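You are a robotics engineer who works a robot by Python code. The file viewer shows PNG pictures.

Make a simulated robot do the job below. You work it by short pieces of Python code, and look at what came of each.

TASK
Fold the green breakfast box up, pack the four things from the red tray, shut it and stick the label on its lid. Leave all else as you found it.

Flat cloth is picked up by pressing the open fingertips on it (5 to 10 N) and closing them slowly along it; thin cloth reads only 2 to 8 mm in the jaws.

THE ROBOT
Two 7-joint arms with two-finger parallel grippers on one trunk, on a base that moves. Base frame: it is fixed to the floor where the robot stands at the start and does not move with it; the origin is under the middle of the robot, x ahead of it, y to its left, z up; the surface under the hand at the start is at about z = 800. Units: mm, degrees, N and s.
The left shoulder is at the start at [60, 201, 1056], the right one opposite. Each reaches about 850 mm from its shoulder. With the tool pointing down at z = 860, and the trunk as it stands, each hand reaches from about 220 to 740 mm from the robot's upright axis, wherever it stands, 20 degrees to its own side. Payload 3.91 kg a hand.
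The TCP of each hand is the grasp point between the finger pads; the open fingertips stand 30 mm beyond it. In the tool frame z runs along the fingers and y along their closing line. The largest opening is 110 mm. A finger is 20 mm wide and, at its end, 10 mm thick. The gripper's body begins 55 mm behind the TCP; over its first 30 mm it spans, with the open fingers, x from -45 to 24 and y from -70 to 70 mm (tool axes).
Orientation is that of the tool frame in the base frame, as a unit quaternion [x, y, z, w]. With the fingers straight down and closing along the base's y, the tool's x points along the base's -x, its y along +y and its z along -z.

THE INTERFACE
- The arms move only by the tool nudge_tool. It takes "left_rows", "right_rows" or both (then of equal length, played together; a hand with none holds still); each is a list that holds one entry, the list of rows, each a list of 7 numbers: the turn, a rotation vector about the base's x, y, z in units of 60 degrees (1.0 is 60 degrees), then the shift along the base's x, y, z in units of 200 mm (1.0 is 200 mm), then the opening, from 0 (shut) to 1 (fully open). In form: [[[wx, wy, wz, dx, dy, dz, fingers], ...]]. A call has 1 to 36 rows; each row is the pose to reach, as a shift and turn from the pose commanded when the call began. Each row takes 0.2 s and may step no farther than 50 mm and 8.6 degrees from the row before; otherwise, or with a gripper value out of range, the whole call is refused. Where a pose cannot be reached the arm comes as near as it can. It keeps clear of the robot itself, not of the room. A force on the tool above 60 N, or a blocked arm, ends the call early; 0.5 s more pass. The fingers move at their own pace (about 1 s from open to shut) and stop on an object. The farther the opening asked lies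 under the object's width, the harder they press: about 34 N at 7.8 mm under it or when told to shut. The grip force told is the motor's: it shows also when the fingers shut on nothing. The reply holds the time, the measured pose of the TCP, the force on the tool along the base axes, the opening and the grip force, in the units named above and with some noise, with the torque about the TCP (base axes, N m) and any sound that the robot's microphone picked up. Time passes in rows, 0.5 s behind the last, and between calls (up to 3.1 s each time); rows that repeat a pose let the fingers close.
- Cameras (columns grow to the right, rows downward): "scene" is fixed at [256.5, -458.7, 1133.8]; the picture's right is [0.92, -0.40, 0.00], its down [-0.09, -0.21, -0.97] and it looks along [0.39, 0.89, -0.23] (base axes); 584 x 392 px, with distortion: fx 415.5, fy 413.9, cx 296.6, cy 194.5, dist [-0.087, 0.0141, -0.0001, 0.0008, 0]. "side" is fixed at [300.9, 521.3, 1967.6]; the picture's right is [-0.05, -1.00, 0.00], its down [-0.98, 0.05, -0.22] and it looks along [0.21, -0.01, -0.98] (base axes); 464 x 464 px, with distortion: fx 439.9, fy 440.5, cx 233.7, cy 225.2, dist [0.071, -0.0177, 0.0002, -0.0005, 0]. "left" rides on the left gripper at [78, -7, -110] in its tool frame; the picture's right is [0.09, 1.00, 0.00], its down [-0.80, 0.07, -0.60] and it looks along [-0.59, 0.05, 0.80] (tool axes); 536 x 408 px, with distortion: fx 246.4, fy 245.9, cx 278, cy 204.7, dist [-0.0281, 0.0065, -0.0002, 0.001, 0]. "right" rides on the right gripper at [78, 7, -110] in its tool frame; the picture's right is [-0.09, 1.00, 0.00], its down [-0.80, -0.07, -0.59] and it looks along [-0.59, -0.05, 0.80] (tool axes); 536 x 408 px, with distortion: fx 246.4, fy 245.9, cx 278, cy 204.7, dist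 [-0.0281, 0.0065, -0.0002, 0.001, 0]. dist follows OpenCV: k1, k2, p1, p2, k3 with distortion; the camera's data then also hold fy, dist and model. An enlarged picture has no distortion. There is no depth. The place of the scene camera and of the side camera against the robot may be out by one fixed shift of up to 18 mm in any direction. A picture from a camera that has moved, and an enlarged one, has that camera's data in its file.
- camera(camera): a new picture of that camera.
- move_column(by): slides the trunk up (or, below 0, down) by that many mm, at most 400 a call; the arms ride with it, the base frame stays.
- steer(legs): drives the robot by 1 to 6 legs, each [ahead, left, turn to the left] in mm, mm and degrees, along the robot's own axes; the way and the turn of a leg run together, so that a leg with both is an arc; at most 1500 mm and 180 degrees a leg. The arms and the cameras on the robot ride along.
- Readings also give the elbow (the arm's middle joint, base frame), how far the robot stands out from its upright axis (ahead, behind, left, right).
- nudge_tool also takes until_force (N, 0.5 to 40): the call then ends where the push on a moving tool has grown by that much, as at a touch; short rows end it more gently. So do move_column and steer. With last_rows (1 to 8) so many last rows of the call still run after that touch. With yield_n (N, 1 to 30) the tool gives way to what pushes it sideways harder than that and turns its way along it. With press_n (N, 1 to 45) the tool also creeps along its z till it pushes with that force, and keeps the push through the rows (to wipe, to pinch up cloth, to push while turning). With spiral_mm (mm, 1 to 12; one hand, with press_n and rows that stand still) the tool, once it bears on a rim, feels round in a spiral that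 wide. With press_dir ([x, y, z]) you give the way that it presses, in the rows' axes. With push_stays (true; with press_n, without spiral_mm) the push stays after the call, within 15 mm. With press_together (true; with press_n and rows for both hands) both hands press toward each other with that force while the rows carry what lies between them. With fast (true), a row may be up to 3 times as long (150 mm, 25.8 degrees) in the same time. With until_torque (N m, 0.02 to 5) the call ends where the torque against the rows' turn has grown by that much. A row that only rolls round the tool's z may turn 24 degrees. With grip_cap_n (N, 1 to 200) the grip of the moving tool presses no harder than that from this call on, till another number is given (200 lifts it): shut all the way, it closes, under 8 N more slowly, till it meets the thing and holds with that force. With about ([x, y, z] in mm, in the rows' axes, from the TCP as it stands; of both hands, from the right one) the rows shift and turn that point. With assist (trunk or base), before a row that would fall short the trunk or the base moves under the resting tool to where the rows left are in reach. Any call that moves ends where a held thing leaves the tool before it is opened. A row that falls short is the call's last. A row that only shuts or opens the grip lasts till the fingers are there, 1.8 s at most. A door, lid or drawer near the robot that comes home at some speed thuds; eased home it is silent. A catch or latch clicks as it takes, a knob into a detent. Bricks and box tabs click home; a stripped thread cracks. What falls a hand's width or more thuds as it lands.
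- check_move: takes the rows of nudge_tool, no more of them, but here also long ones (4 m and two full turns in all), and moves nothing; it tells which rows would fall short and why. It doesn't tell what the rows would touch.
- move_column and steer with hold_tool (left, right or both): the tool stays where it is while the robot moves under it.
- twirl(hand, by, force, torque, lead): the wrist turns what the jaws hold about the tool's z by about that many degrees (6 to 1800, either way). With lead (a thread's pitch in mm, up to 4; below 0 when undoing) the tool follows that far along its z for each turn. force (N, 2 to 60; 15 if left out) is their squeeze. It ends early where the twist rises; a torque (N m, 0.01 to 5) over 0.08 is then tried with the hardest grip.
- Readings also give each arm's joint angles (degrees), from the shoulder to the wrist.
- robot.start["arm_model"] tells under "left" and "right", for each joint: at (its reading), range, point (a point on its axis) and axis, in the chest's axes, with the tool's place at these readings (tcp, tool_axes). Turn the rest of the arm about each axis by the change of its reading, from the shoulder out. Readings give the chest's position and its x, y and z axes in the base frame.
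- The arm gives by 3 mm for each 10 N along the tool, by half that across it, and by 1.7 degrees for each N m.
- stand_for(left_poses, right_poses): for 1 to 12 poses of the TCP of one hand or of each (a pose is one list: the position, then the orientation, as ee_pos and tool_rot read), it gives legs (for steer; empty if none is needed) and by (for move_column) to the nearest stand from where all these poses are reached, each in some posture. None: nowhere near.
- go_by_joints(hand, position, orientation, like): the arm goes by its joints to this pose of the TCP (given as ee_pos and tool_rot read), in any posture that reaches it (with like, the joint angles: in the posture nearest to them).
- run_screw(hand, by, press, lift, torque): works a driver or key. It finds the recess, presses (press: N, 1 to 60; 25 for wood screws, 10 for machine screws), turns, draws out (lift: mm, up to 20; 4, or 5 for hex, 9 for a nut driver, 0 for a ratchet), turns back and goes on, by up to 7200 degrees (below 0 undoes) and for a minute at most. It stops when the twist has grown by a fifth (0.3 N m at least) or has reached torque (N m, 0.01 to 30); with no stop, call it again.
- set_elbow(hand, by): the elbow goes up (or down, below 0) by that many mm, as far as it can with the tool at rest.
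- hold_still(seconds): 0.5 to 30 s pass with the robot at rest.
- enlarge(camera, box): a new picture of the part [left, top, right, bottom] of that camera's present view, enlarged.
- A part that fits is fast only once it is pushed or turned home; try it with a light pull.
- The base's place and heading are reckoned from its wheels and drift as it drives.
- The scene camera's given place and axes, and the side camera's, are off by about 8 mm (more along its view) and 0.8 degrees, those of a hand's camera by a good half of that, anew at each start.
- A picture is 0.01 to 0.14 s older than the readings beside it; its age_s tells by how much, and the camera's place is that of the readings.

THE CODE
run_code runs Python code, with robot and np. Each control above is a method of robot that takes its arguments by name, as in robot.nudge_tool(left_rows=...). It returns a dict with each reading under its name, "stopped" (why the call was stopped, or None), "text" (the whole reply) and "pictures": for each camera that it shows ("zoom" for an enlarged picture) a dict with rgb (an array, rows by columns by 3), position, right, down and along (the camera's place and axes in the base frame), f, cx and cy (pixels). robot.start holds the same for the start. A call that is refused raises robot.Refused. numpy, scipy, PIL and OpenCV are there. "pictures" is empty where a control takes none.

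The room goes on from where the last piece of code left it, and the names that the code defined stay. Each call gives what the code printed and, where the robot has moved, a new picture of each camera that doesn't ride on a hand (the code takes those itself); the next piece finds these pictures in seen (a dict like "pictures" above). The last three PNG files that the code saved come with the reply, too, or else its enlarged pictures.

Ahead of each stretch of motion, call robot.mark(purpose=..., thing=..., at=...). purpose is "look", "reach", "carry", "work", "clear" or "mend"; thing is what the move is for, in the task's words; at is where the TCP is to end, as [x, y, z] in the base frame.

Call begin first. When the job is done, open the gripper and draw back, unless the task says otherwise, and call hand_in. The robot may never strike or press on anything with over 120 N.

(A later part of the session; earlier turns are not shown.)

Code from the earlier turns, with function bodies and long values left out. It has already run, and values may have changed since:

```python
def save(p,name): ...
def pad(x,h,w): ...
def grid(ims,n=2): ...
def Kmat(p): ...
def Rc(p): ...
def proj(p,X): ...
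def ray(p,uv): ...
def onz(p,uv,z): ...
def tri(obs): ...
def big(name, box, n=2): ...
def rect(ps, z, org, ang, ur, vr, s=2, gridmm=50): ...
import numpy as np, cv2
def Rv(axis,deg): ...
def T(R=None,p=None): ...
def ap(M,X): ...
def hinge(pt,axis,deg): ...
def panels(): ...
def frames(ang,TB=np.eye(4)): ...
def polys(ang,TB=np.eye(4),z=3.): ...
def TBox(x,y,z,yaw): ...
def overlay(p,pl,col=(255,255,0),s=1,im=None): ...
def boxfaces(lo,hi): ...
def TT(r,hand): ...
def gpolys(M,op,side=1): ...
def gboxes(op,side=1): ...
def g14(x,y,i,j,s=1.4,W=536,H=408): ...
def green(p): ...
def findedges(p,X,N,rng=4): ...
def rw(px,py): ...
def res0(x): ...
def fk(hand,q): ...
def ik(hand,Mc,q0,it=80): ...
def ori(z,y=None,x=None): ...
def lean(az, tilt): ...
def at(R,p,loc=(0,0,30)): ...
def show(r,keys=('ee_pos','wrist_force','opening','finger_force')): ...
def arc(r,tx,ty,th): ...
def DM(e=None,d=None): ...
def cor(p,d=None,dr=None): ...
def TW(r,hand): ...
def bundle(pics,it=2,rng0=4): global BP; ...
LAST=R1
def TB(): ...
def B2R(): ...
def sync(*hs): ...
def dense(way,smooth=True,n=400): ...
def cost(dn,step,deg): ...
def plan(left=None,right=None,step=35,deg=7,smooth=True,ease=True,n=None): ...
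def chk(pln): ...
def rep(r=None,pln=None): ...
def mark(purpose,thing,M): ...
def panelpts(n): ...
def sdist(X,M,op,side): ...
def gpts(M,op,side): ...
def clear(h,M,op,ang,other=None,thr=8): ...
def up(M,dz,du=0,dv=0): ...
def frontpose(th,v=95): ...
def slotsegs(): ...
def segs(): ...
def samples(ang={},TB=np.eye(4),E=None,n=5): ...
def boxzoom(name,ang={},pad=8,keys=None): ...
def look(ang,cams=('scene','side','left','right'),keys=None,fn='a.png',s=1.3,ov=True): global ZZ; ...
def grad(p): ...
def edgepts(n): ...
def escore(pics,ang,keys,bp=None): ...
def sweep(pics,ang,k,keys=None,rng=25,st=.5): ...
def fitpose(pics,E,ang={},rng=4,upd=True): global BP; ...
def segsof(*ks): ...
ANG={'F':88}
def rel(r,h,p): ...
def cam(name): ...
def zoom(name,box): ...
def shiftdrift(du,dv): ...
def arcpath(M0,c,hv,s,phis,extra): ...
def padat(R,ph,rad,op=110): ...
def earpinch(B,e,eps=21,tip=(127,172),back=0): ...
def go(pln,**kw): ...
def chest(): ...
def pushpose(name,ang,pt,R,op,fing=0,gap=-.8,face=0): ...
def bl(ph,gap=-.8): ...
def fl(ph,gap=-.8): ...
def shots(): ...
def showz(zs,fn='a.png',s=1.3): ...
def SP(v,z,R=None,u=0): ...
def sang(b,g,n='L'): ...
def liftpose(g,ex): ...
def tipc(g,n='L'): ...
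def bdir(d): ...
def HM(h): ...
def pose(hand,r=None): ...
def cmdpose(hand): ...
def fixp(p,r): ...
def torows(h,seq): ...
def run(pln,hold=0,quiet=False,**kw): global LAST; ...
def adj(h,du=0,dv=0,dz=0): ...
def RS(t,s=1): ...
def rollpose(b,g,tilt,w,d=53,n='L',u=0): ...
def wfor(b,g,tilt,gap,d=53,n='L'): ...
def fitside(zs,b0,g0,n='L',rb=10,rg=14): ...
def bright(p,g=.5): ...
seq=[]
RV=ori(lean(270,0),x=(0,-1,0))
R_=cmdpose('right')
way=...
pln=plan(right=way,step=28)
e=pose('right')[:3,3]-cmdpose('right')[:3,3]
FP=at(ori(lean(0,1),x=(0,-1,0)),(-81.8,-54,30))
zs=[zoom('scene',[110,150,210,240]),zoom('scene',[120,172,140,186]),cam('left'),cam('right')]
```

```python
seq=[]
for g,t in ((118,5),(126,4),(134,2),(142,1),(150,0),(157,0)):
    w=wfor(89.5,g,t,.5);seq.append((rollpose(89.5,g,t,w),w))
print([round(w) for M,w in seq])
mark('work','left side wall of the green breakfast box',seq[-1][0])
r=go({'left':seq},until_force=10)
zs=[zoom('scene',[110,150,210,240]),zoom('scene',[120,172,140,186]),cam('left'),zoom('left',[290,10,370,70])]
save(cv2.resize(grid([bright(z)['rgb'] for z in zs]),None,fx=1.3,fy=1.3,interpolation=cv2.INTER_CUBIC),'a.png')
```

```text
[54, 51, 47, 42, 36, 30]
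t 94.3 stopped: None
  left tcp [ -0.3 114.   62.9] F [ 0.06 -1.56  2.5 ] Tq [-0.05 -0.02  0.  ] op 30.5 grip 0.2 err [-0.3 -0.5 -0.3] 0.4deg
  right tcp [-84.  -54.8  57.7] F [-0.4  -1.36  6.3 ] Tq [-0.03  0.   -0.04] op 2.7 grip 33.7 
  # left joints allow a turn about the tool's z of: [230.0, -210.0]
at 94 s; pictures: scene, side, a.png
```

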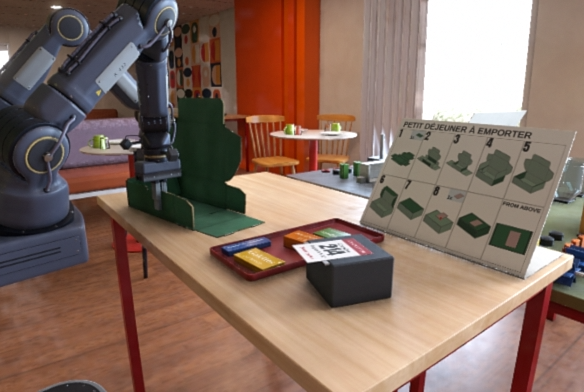

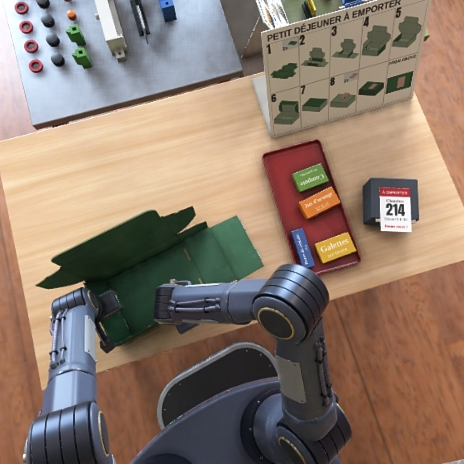

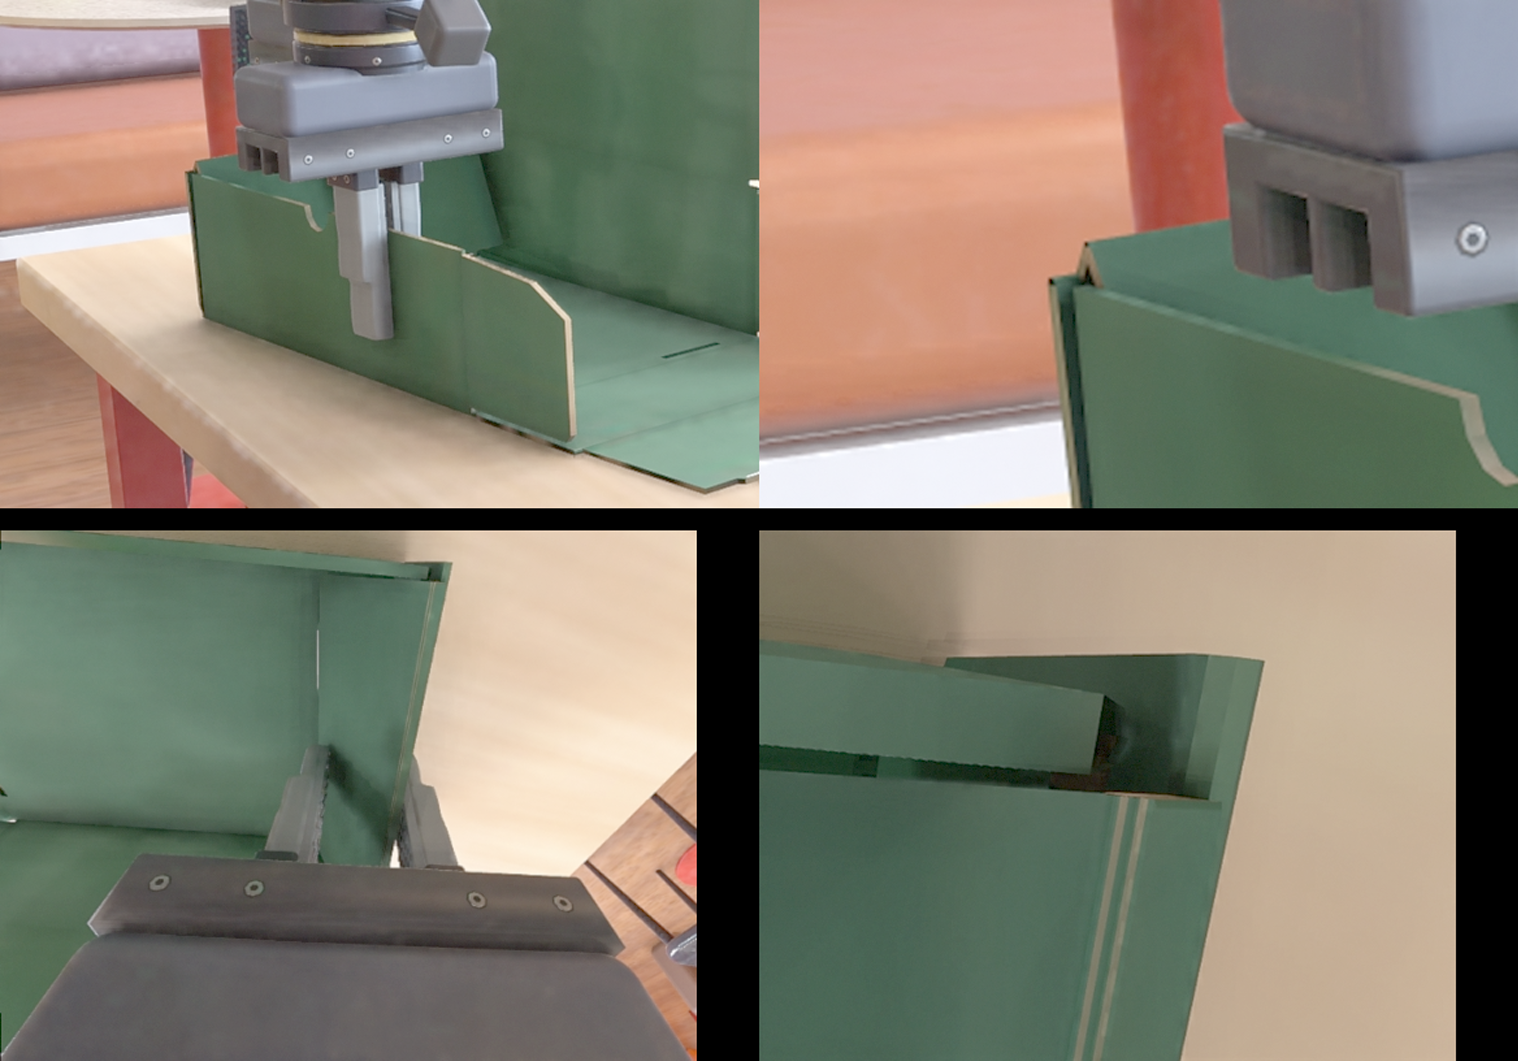

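```python
seq=[]
for g in (163,169,174,178):
    w=wfor(90,g,0,.2);seq.append((rollpose(90,g,0,w),w))
CL=at(RS(0),(0,124.5,26))
seq+=[(CL,6),(CL,0),(CL,0)]
print([round(w) for M,w in seq])
mark('work','left side wall of the green breakfast box',CL)
r=go({'left':seq},hold=1)
zs=[zoom('scene',[110,150,210,240]),zoom('scene',[120,172,140,186]),cam('left'),zoom('left',[250,10,350,85])]
save(cv2.resize(grid([bright(z)['rgb'] for z in zs]),None,fx=1.3,fy=1.3,interpolation=cv2.INTER_CUBIC),'a.png')
```

```text
[25, 20, 15, 12, 6, 0, 0]
t 96.2 stopped: None
  left tcp [ -0.8 122.6  58.5] F [-0.27 -1.31  6.1 ] Tq [ 0.04 -0.18  0.04] op 8.1 grip 30.9 err [-0.8 -1.9  2.5] 0.4deg
  right tcp [-84.  -54.8  57.7] F [-0.09 -1.17  6.6 ] Tq [-0.01  0.04 -0.08] op 2.7 grip 33.8 
  # left joints allow a turn about the tool's z of: [220.0, -210.0]
at 96 s; pictures: scene, side, a.png
```

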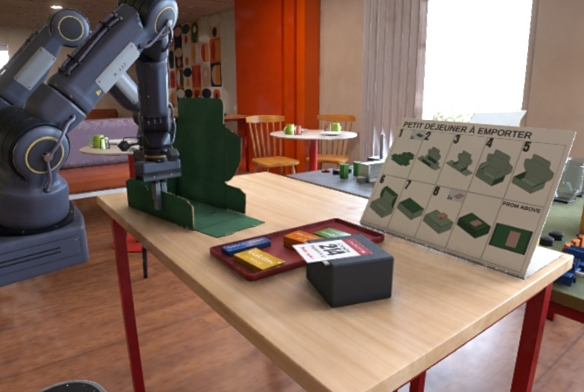

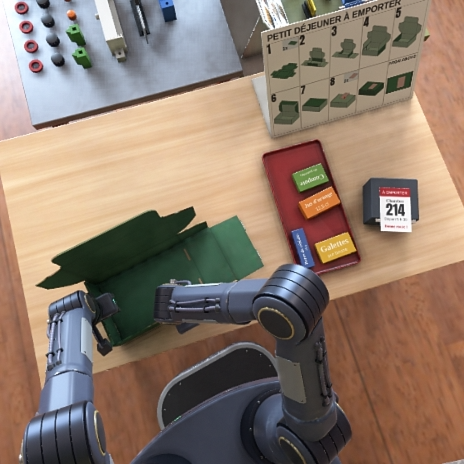

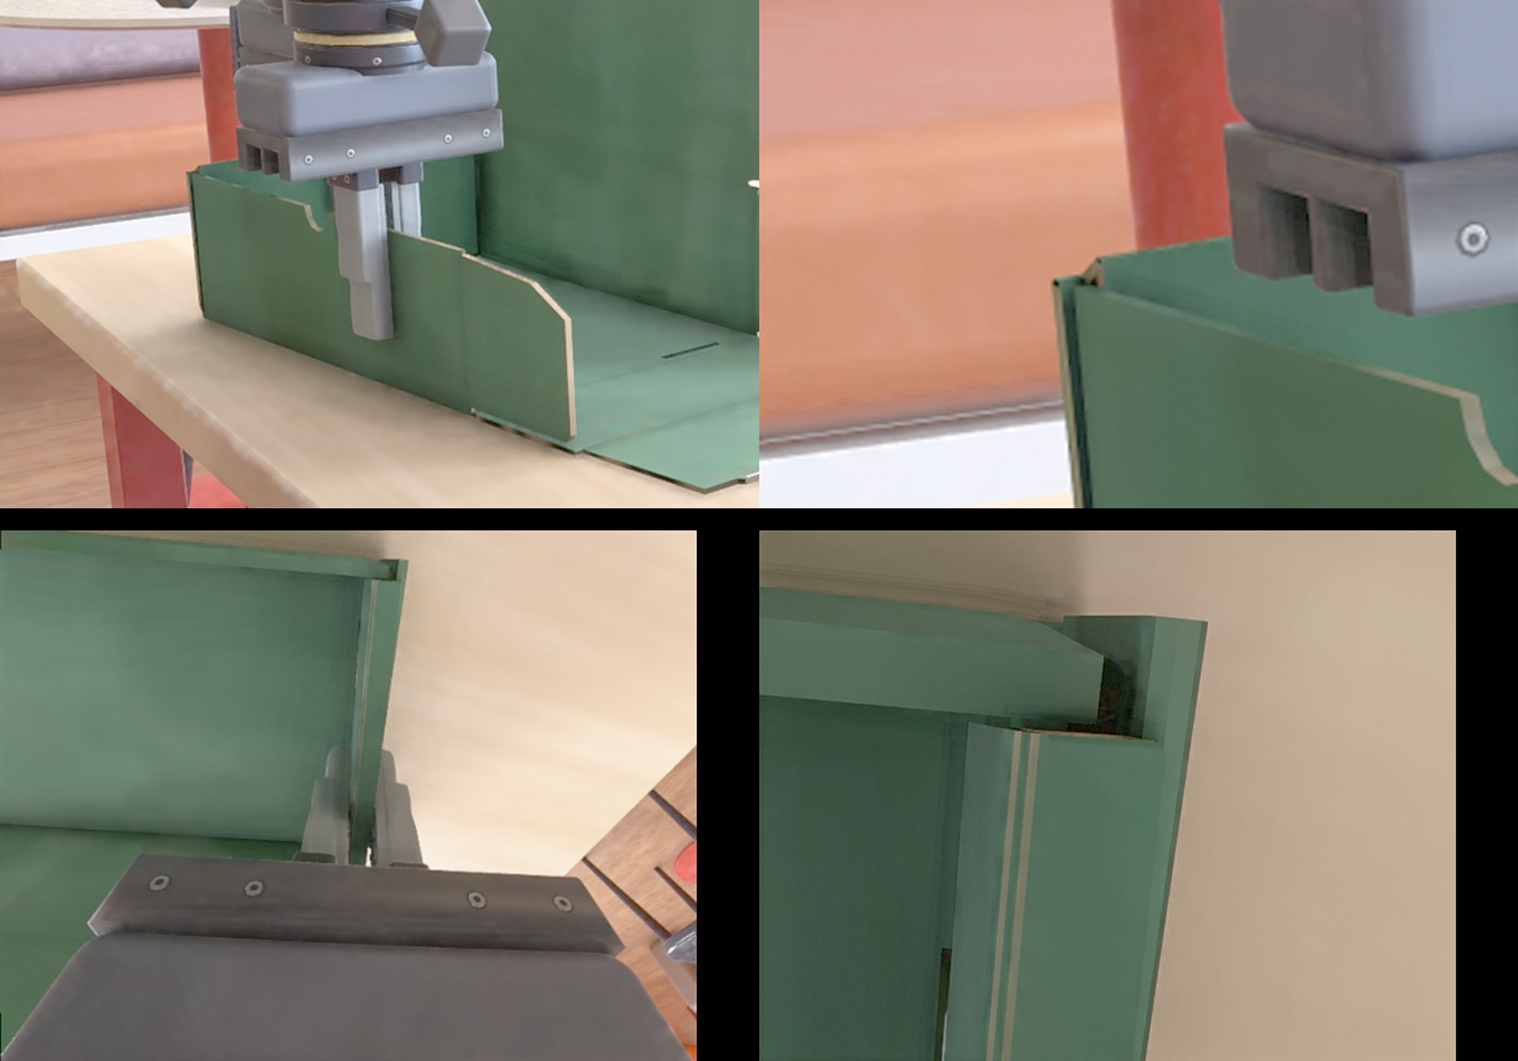

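```python
print(LAST['text'])
zs=[zoom('left',[255,60,325,113]),zoom('left',[255,120,325,173]),zoom('side',[95,280,135,320]),zoom('scene',[122,172,134,180])]
save(cv2.resize(grid([bright(z)['rgb'] for z in zs]),None,fx=1.3,fy=1.3,interpolation=cv2.INTER_CUBIC),'a.png')
```

```text
time_s: 96.2
left_ee_pos: [358.8, 830.8, 858.3]
left_tool_rot: [-0.21, 0.978, 0.002, 0.002]
left_wrist_force: [0.3, -1.3, 6.1]
left_mean force: [0.42, -0.45, 6.53]
left_ft_torque: [0.11, -0.15, 0.04]
left_opening: 8.1
left_finger_force: 30.9
left_joint angles: [-37.8, 52.6, -36.9, 98.1, 13.5, 40.7, 1.3]
left_elbow: [167.6, 749.0, 1302.2]
right_ee_pos: [356.7, 633.0, 857.2]
right_tool_rot: [0.841, -0.541, -0.004, 0.008]
right_wrist_force: [0.4, -1.1, 6.6]
right_mean force: [0.75, -1.56, 6.85]
right_ft_torque: [-0.02, 0.03, -0.08]
right_opening: 2.7
right_finger_force: 33.8
right_joint angles: [-9.4, 43.9, 14.8, 112.1, -44.7, 43.1, -30.8]
right_elbow: [337.7, 424.4, 1294.3]
left joints allow a turn about the tool's z of: [220.0, -210.0]
trunk travel left (down, up): [-495.0, 95.0]
robot x, y, heading: [-34.3, 534.2, 24.7]
stands out: [524.0, 287.0, 298.0, 318.0]
chest position: [-29.3, 532.4, 1049.5]
chest axes: [[0.9098, 0.415, -0.0015], [-0.415, 0.9098, 0.0005], [0.0016, 0.0002, 1.0]]
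at 96 s; pictures: a.png
```

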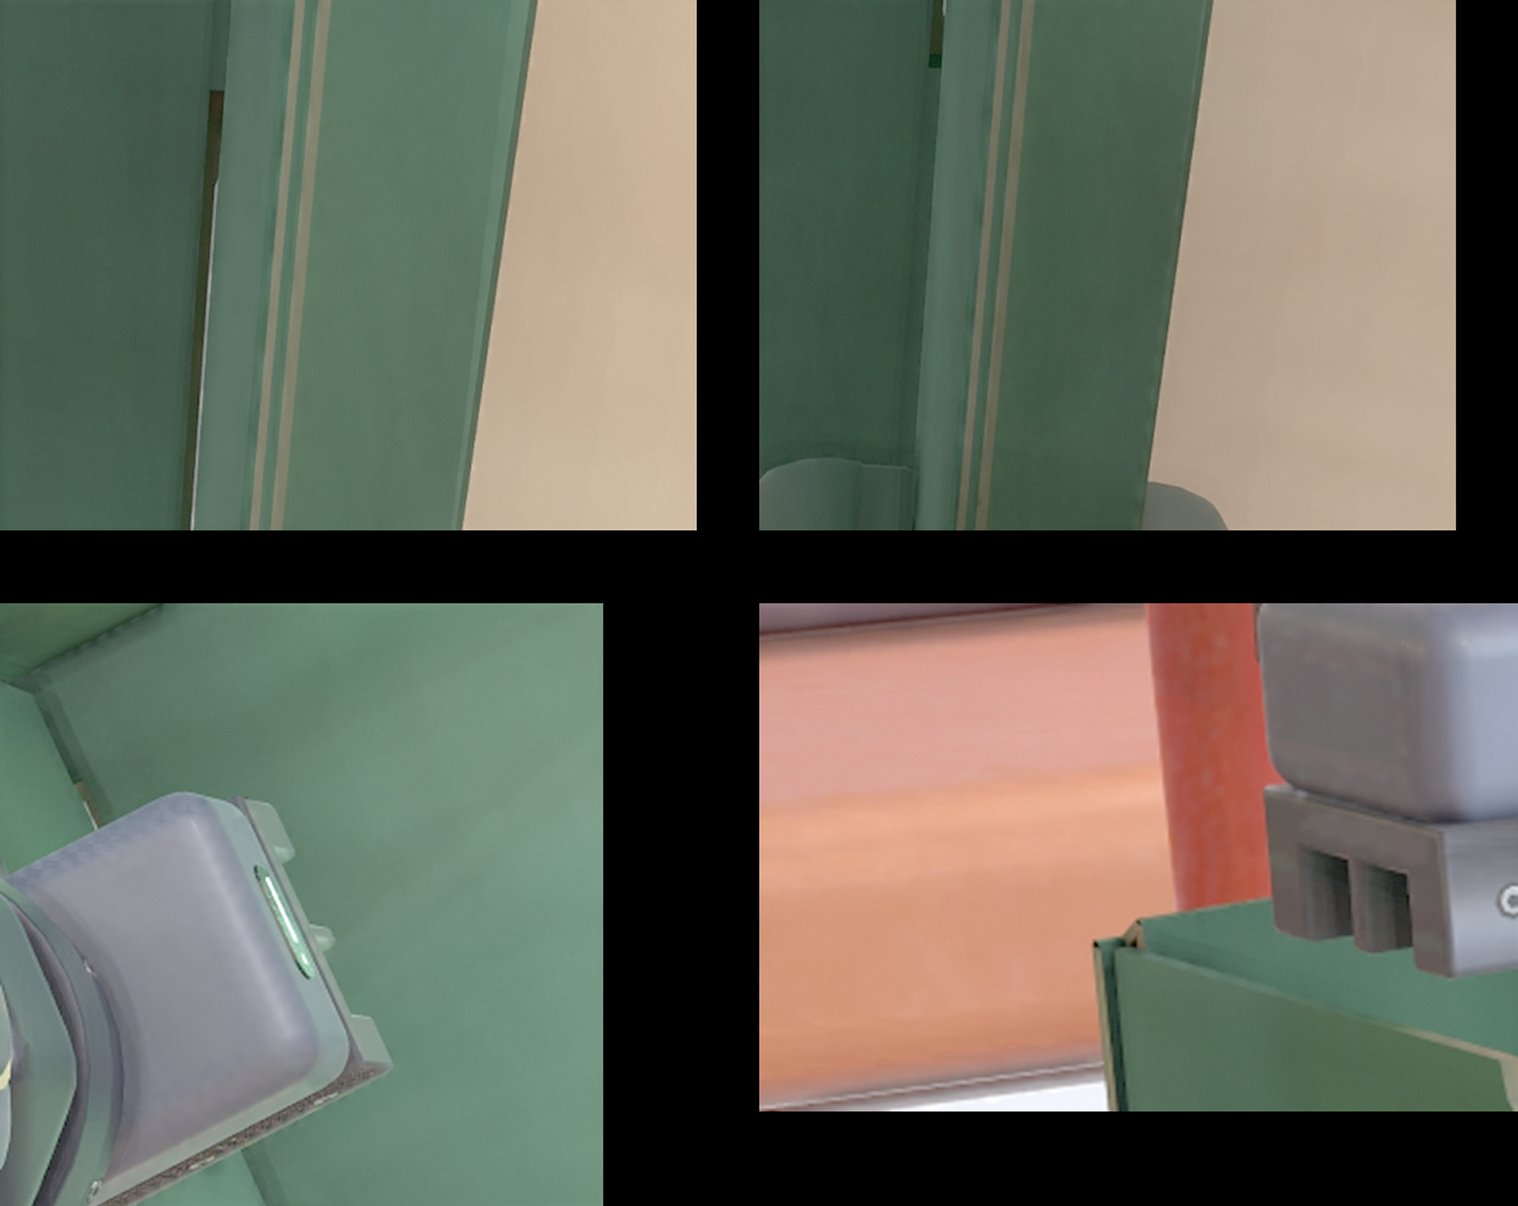

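```python
ANG.update(SL=90,spL=67,IL=113,F=90,eFL=90,eBL=90)
def palm(t,z,n='L',u=-18):
    s=1 if n=='L' else -1
    return at(ori(lean(180,t),x=(-1,0,0)),(u,s*124.0,z),(24,0,-55))
print(ap(cmdpose('left'),[24,0,-55]))
pln=plan(left=[(up(cmdpose('left'),1),8),(palm(13,102,u=-21),8),(palm(28,86.5),8)],step=8,deg=5)
for M,o in pln['left']: print(M[:3,3].round(0),[x for x in clear('left',M,o,ANG,(pose('right'),3),thr=10) if '/f' not in x or x.startswith('base')])
print([x for x in clear('left',palm(28,80),8,ANG,(pose('right'),3),thr=10) if '/f' not in x or x.startswith('base')]);print(chk(pln))
```

```text
[-24.  124.5 111. ]
[  0. 124.  57.] []
[  4. 124.  56.] []
[ 12. 124.  55.] []
[ 17. 124.  53.] []
[ 22. 124.  52.] []
[ 27. 124.  50.] ['SL/body 9.5', 'spL/body 5.6', 'IL/body 6.9']
[ 29. 124.  49.] ['SL/body 6.6', 'spL/body 2.7', 'IL/body 4.1']
['base/f+tip 8.5', 'base/f-tip 8.9', 'SL/body 0.2', 'spL/body -2.7', 'IL/body -1.4']
every row is in reach
at 96 s; pictures: scene, side
```

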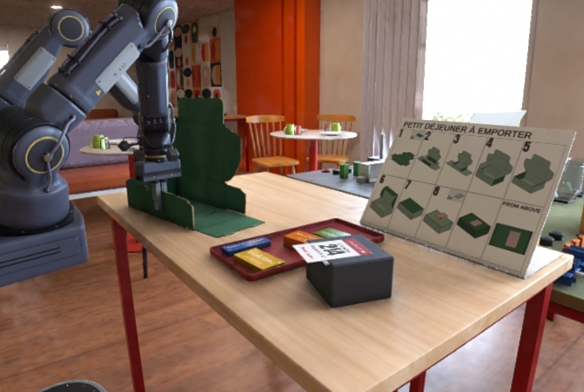

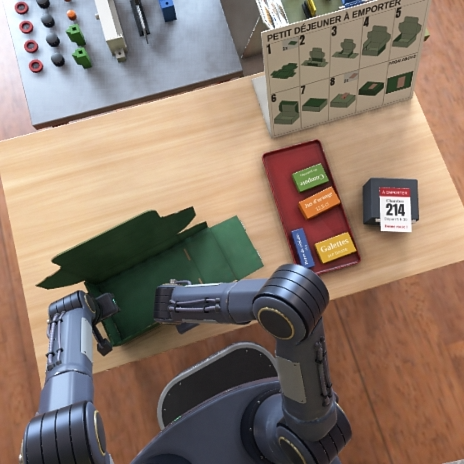

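```python
M0=cmdpose('left')
pln=plan(left=[(palm(13,102,u=-35),8.3),(palm(28,86.5,u=-44),8.3)],step=8,deg=5)
pln['left']=[(up(M0,1.5),8.3)]*2+[(M,8.3) for M,o in pln['left']]
for M,o in pln['left'][2:]: print(M[:3,3].round(0),[x for x in clear('left',M,o,ANG,(pose('right'),3),thr=10) if '/f' not in x or x.startswith('base')])
mark('work','left side wall of the green breakfast box',palm(28,81,u=-44))
r=go(pln)
print(ap(pose('left'),[24,0,-55]))
def look4(zs,fn='a.png',g=.55): save(cv2.resize(grid([bright(z,g)['rgb'] for z in zs]),None,fx=1.3,fy=1.3,interpolation=cv2.INTER_CUBIC),fn)
look4([zoom('scene',[110,150,210,240]),zoom('scene',[120,168,146,186]),cam('left'),zoom('side',[75,270,145,350])])
```

```text
[  0. 124.  56.] []
[  0. 124.  55.] []
[  1. 124.  54.] []
[  1. 124.  53.] []
[  2. 124.  52.] []
[  3. 124.  50.] ['SL/body 9.3', 'spL/body 5.4', 'IL/body 6.8']
[  3. 124.  49.] ['SL/body 6.6', 'spL/body 2.7', 'IL/body 4.1']
t 98.5 stopped: None
  left tcp [ -1.6 122.6  50.2] F [-6.17 -2.46  1.7 ] Tq [-0.2   0.07 -0.2 ] op 9.4 grip 4.6 err [-4.6 -1.4  1. ] 0.8deg
  right tcp [-80.4 -52.1  57. ] F [5.81 2.63 5.3 ] Tq [-0.21  0.07 -0.56] op 2.7 grip 34.2 
  # left joints allow a turn about the tool's z of: [300.0, -250.0]
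[-48.21890174 123.20461028  88.00086616]
at 98 s; pictures: scene, side, a.png
```

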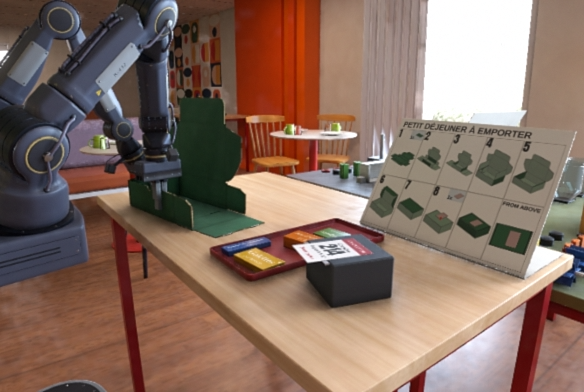

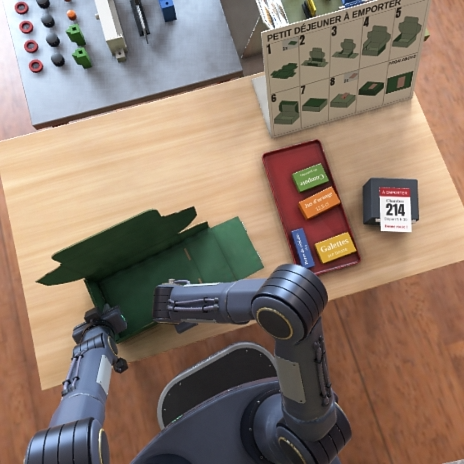

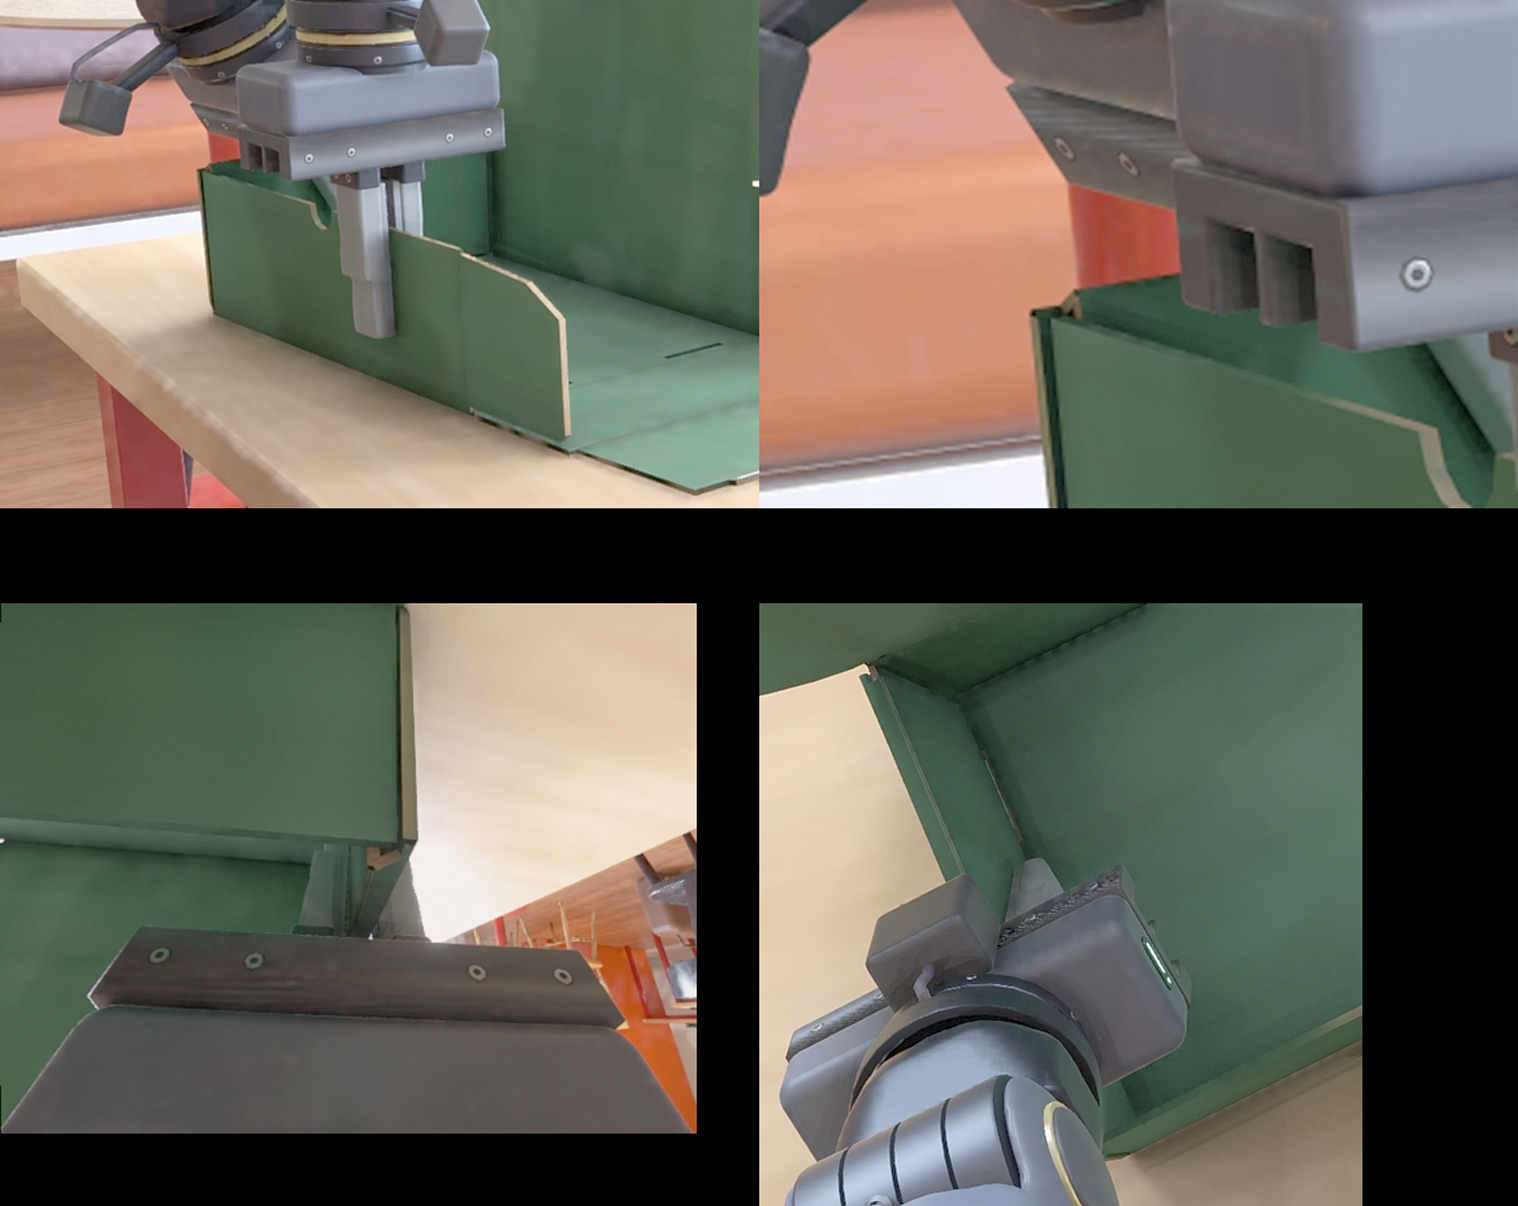

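```python
M0=cmdpose('left')
mark('work','left side wall of the green breakfast box',palm(28,81,u=-50))
r=run({'left':[(up(M0,-1,-4),8.3),(up(M0,-2,-8),8.3)]+[(up(M0,-3,-9),8.3)]*6},press_n=30,press_dir=[0,0,-1])
print(ap(pose('left'),[24,0,-55]))
look4([zoom('scene',[110,150,210,240]),zoom('scene',[120,168,146,186]),zoom('left',[255,160,335,220]),zoom('side',[75,270,145,350])])
```

```text
t 100.2 stopped: None
  left tcp [ -3.1 123.7  41.4] F [ 6.97 -0.86 28.5 ] Tq [0.04 1.23 0.05] op 9.7 grip 5.6 err [ 2.9 -0.3 -4.8] 1.5deg
  right tcp [-82.6 -52.4  57.1] F [1.92 1.32 5.8 ] Tq [-0.03 -0.06 -0.32] op 2.7 grip 34.3 
  # left joints allow a turn about the tool's z of: [290.0, -300.0]
  # heard: click, click
[-49.14716043 123.76352913  79.86728558]
at 100 s; pictures: scene, side, a.png
```

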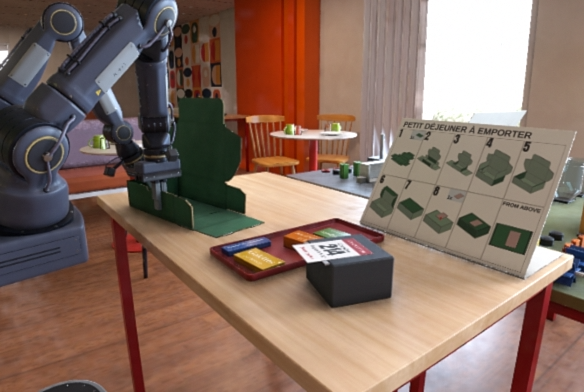

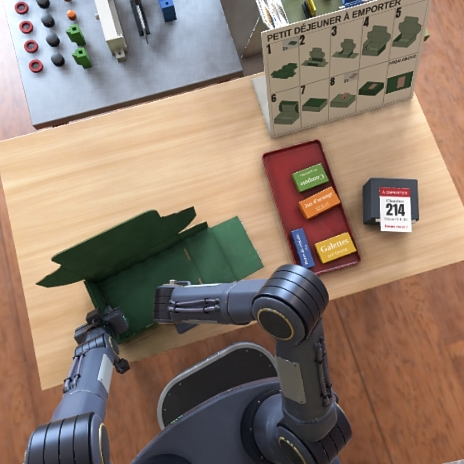

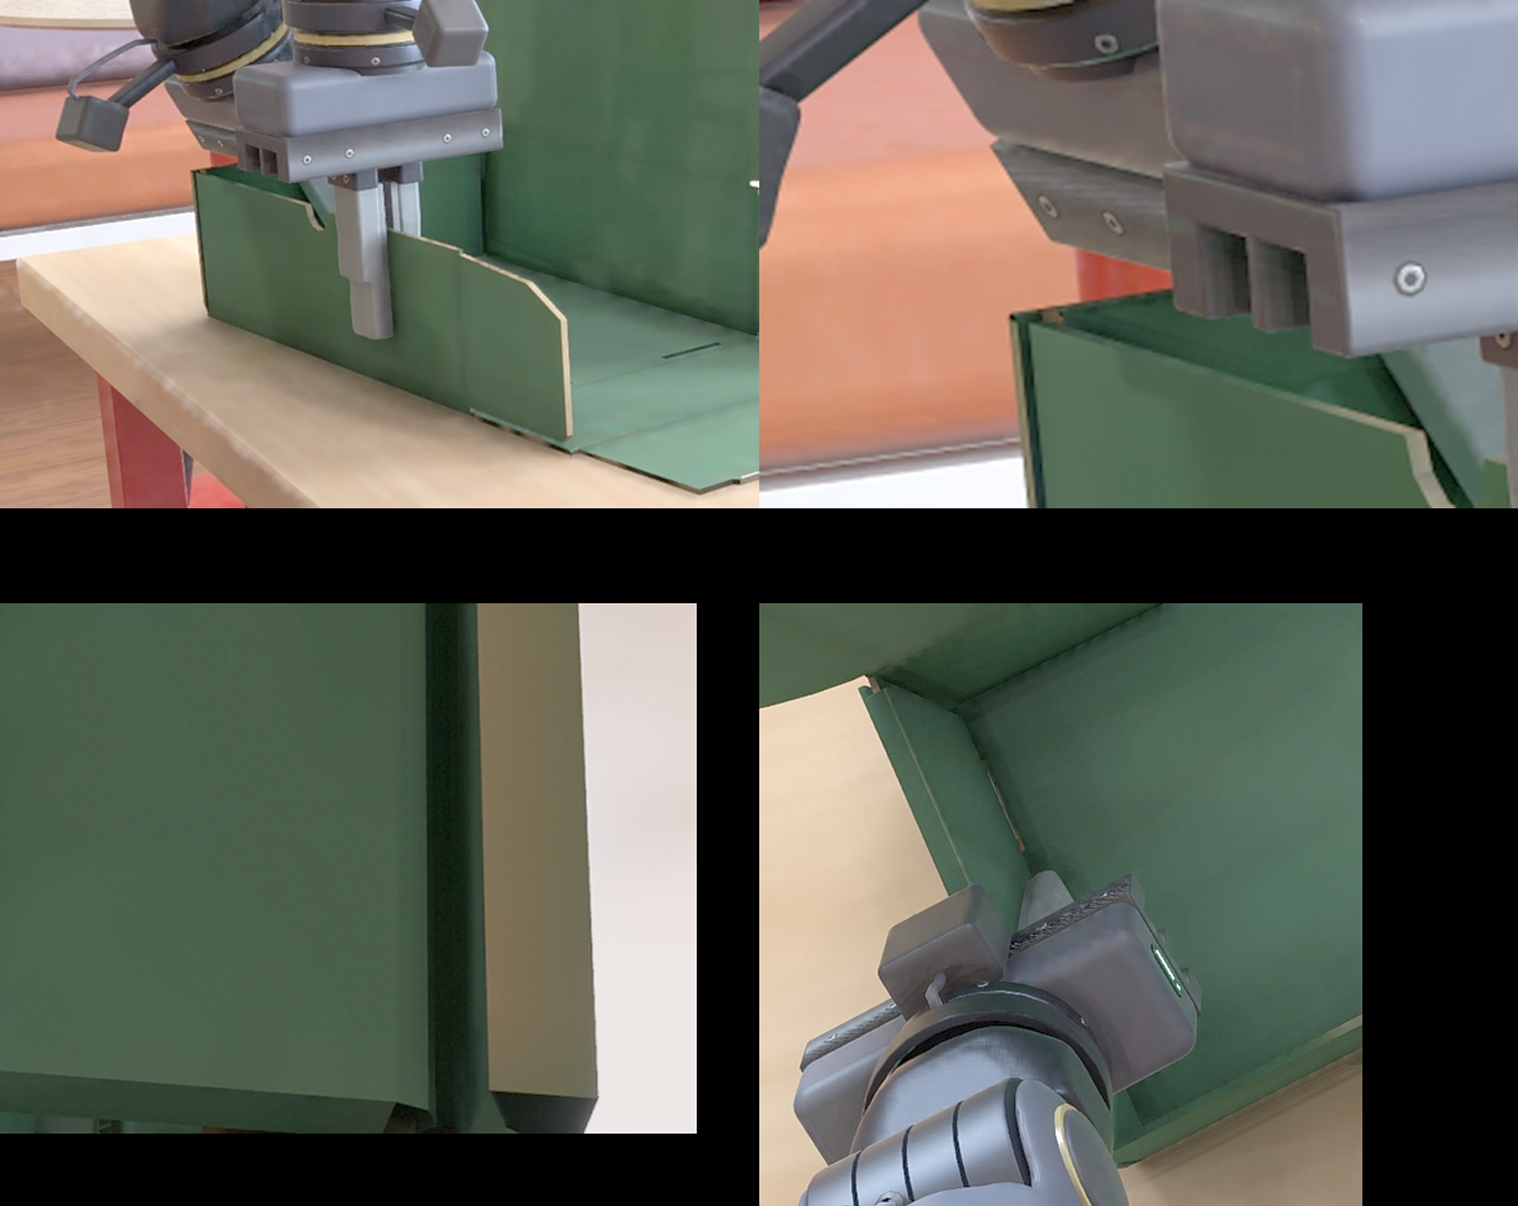

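```python
ANG.update(spL=90,IL=90,B=88.5)
M0=cmdpose('left')
mark('work','green breakfast box',M0)
r=run({'left':[(up(M0,2,1.5),0),(up(M0,4,3),0),(up(M0,4,3),0)],'right':[(up(cmdpose('right'),1.5),16),(up(cmdpose('right'),3),34),(up(cmdpose('right'),3),34)]},hold=1)
fitpose(big('side',[150,200,290,340],2),segsof('slot','IR'))
zs=[zoom('scene',[110,150,260,245]),zoom('side',[130,190,270,330])]
print(sweep(zs,ANG,'F',['F','eFR'],rng=8),sweep(zs,ANG,'B',['eBR','fR'],rng=6));showz(zs)
REARR=ori(lean(270,38),y=(-1,0,0));print(REARR.round(2))
def fr(ph,gap=-.8): return pushpose('eFR',{**ANG,'eFR':ph},(-83.3-32,-124.6-57),REARR,34,1,gap)
def br(ph,gap=-.8): return pushpose('eBR',{**ANG,'eBR':ph},(83.3+32,-124.6-57),REARR,0,0,gap)
p1=plan(right=[(fr(0,10),34)],step=26,deg=7)['right']
for M,o in p1: print(M[:3,3].round(0),clear('right',M,o,ANG))
for ph in (30,60,90,120,137): print(ph,clear('right',fr(ph),34,{**ANG,'eFR':ph}),clear('right',br(ph),0,{**ANG,'eFR':90,'eBR':ph}))
```

```text
t 101.1 stopped: None
  left tcp [ -3.3 123.9  41.2] F [ 2.   -0.91 17.2 ] Tq [ 0.02  1.03 -0.06] op 9.4 grip 31.7 err [-3.2  0.2 -4.2] 0.3deg
  right tcp [-83.2 -53.2  57.4] F [ 0.85 -0.06 -0.8 ] Tq [ 0.04  0.04 -0.01] op 33.7 grip 0.1 err [-1.8  0.2 -2.6] 0.3deg
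  # left joints allow a turn about the tool's z of: [290.0, -250.0]
  # right joints allow a turn about the tool's z of: [280.0, -160.0]
pose [409.06 733.54 799.49  24.27] moved [ 1.7 -0.4  0. ] -0.81 n 59 med 0.18
(90.5, 149.7, 93.6) (87.0, 239.0, 132.5)
[[-0.   -1.    0.  ]
 [-0.79  0.    0.62]
 [-0.62 -0.   -0.79]]
[-82. -66.  60.] []
[-81. -91.  59.] []
[ -80. -115.   59.] []
[ -80. -139.   58.] []
[ -79. -164.   58.] []
[ -78. -188.   57.] []
[ -78. -200.   57.] []
30 ['eFR/f+tip 0.3', 'eFR/f+mid 7.9'] ['eBR/f+tip 0.5', 'eBR/f+mid 3.8', 'eBR/f-tip 7.9']
60 ['eFR/f+tip 1.5'] ['eBR/f+tip 0.6', 'eBR/f-tip 4.4']
90 ['eFR/f+tip 1.1'] ['eBR/f+tip -0.5', 'eBR/f-tip -0.3', 'fR/body 0.9']
120 ['eFR/f+tip 1.4'] ['eBR/f+tip 4.5', 'eBR/f-tip 0.6', 'fR/body -1.2']
137 ['eFR/f+tip 1.4', 'eFR/f+mid 7.4'] ['eBR/f+tip 6.7', 'eBR/f-tip 0.5', 'fR/body -8.3']
at 101 s; pictures: scene, side, a.png
```

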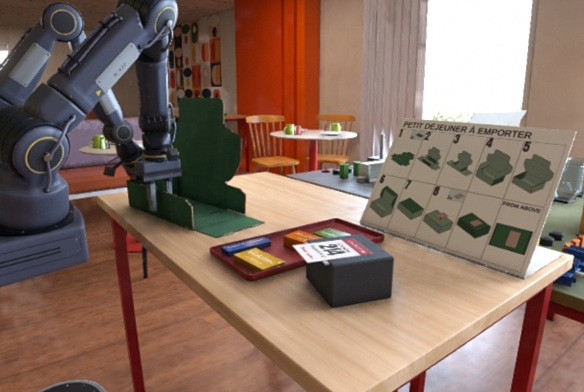

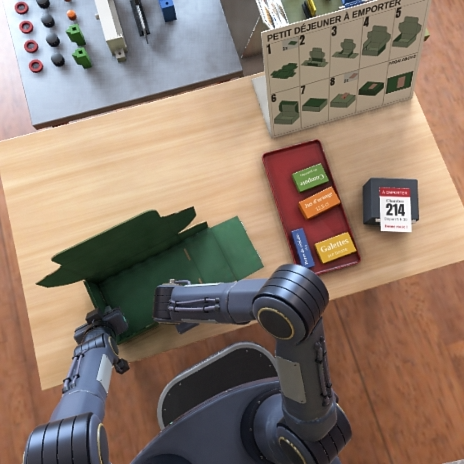

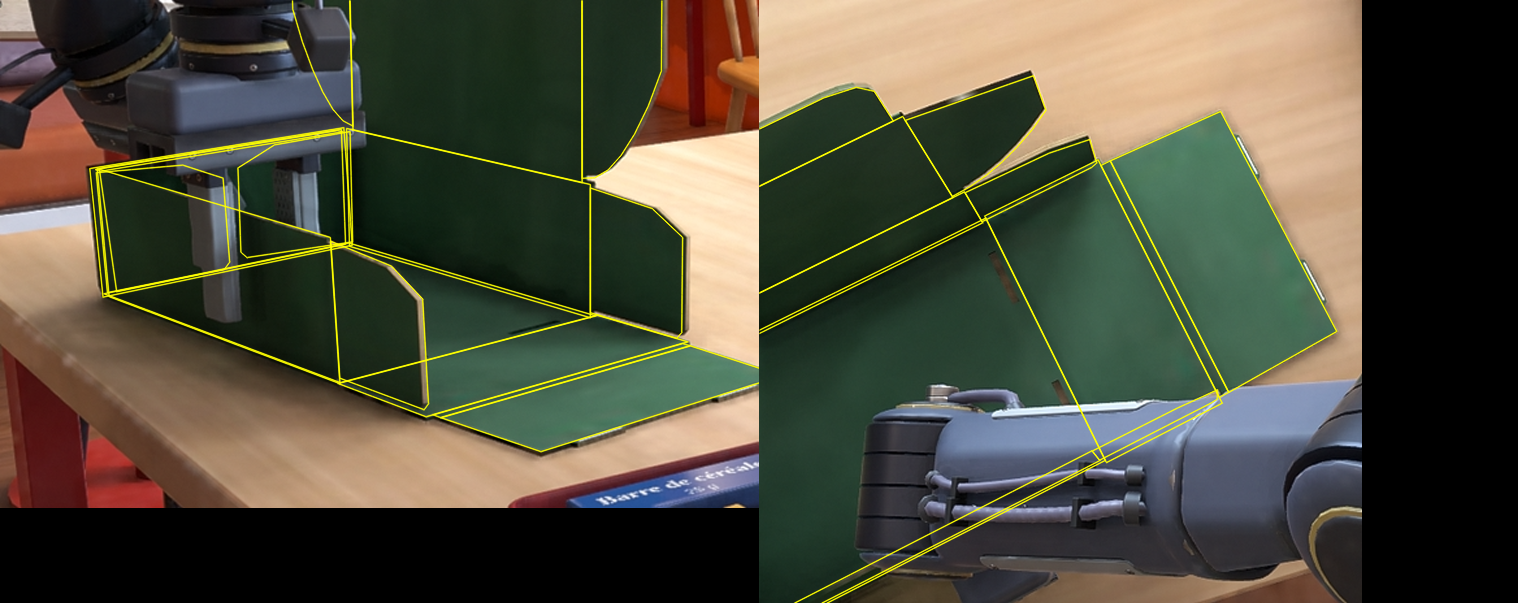

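```python
s1=p1+[(fr(ph,g),34) for ph,g in ((4,1),(18,-.8),(33,-.8),(48,-.8),(62,-.8),(76,-.8),(90,-.8),(104,-.8),(117,-.8),(127,-.8),(134,-.8),(137,-.8))]
mark('work','front right ear of the green breakfast box',s1[-1][0])
r=go({'right':s1})
def shotsR(): return [zoom('scene',[165,165,265,240]),zoom('side',[160,205,260,305]),cam('right')]
ANG['eFR']=135;zs=shotsR();print(sweep(zs,ANG,'eFR',rng=15))
s2=[(fr(ph),34) for ph in (128,114,100,88,79)]
mark('clear','front right ear of the green breakfast box',s2[-1][0])
r=go({'right':s2})
fitpose(big('side',[150,200,290,340],2)+[cam('right')],segsof('slot','IR'))
ANG['eFR']=90;zs=shotsR();print(sweep(zs,ANG,'F',['F'],rng=8),sweep(zs,ANG,'eFR',rng=15));showz(zs)
def br(ph,gap=-.8):
    az=np.interp(ph,[0,20,70,137],[272,268,252,248]);z=lean(az,40);R=ori(z,y=(-np.cos(np.radians(az-270)),-np.sin(np.radians(az-270)),0))
    return pushpose('eBR',{**ANG,'eBR':ph},(83.3+32,-124.6-57),R,0,0,gap)
for ph in (0,30,60,90,120,137): print(ph,clear('right',br(ph),0,{**ANG,'eBR':ph}))
```

```text
t 105.2 stopped: None
  left tcp [ -7.6 124.7  41.7] F [-1.01  2.19 20.5 ] Tq [0.08 1.65 0.05] op 9.4 grip 31.6 
  right tcp [ -15.6 -108.8   53.9] F [ 0.51 -2.08 -0.3 ] Tq [-0.   -0.01  0.07] op 33.7 grip 0.2 err [-0.6 -0.7 -2.8] 0.3deg
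  # right joints allow a turn about the tool's z of: [320.0, -120.0]
(137.0, 99.8, 49.4)
t 106.6 stopped: None
  left tcp [ -7.7 124.4  41.7] F [ 1.36  1.37 15.8 ] Tq [ 0.03  1.   -0.17] op 9.4 grip 31.7 
  right tcp [  -8.4 -164.5   54.7] F [1.05 0.41 0.4 ] Tq [ 0.02  0.01 -0.01] op 33.7 grip 0.1 err [-1.5 -1.3 -1.9] 0.3deg
  # right joints allow a turn about the tool's z of: [320.0, -120.0]
pose [409.4  734.07 799.49  24.63] moved [0.5 0.3 0. ] 0.36 n 59 med 0.27
(90.5, 50.8, 19.2) (91.5, 120.2, 60.8)
0 ['eBR/f+tip -1.1', 'eBR/f+mid -5.1']
30 ['eBR/f+tip -0.3', 'eBR/f+mid 2.7']
60 ['eBR/f+tip -0.2', 'eBR/f-tip 6.7']
90 ['eBR/f+tip -0.0', 'eBR/f-tip 2.6']
120 ['eBR/f+tip 1.0', 'eBR/f-tip 0.3']
137 ['eBR/f+tip 3.6', 'eBR/f-tip 1.0']
at 107 s; pictures: scene, side, a.png
```

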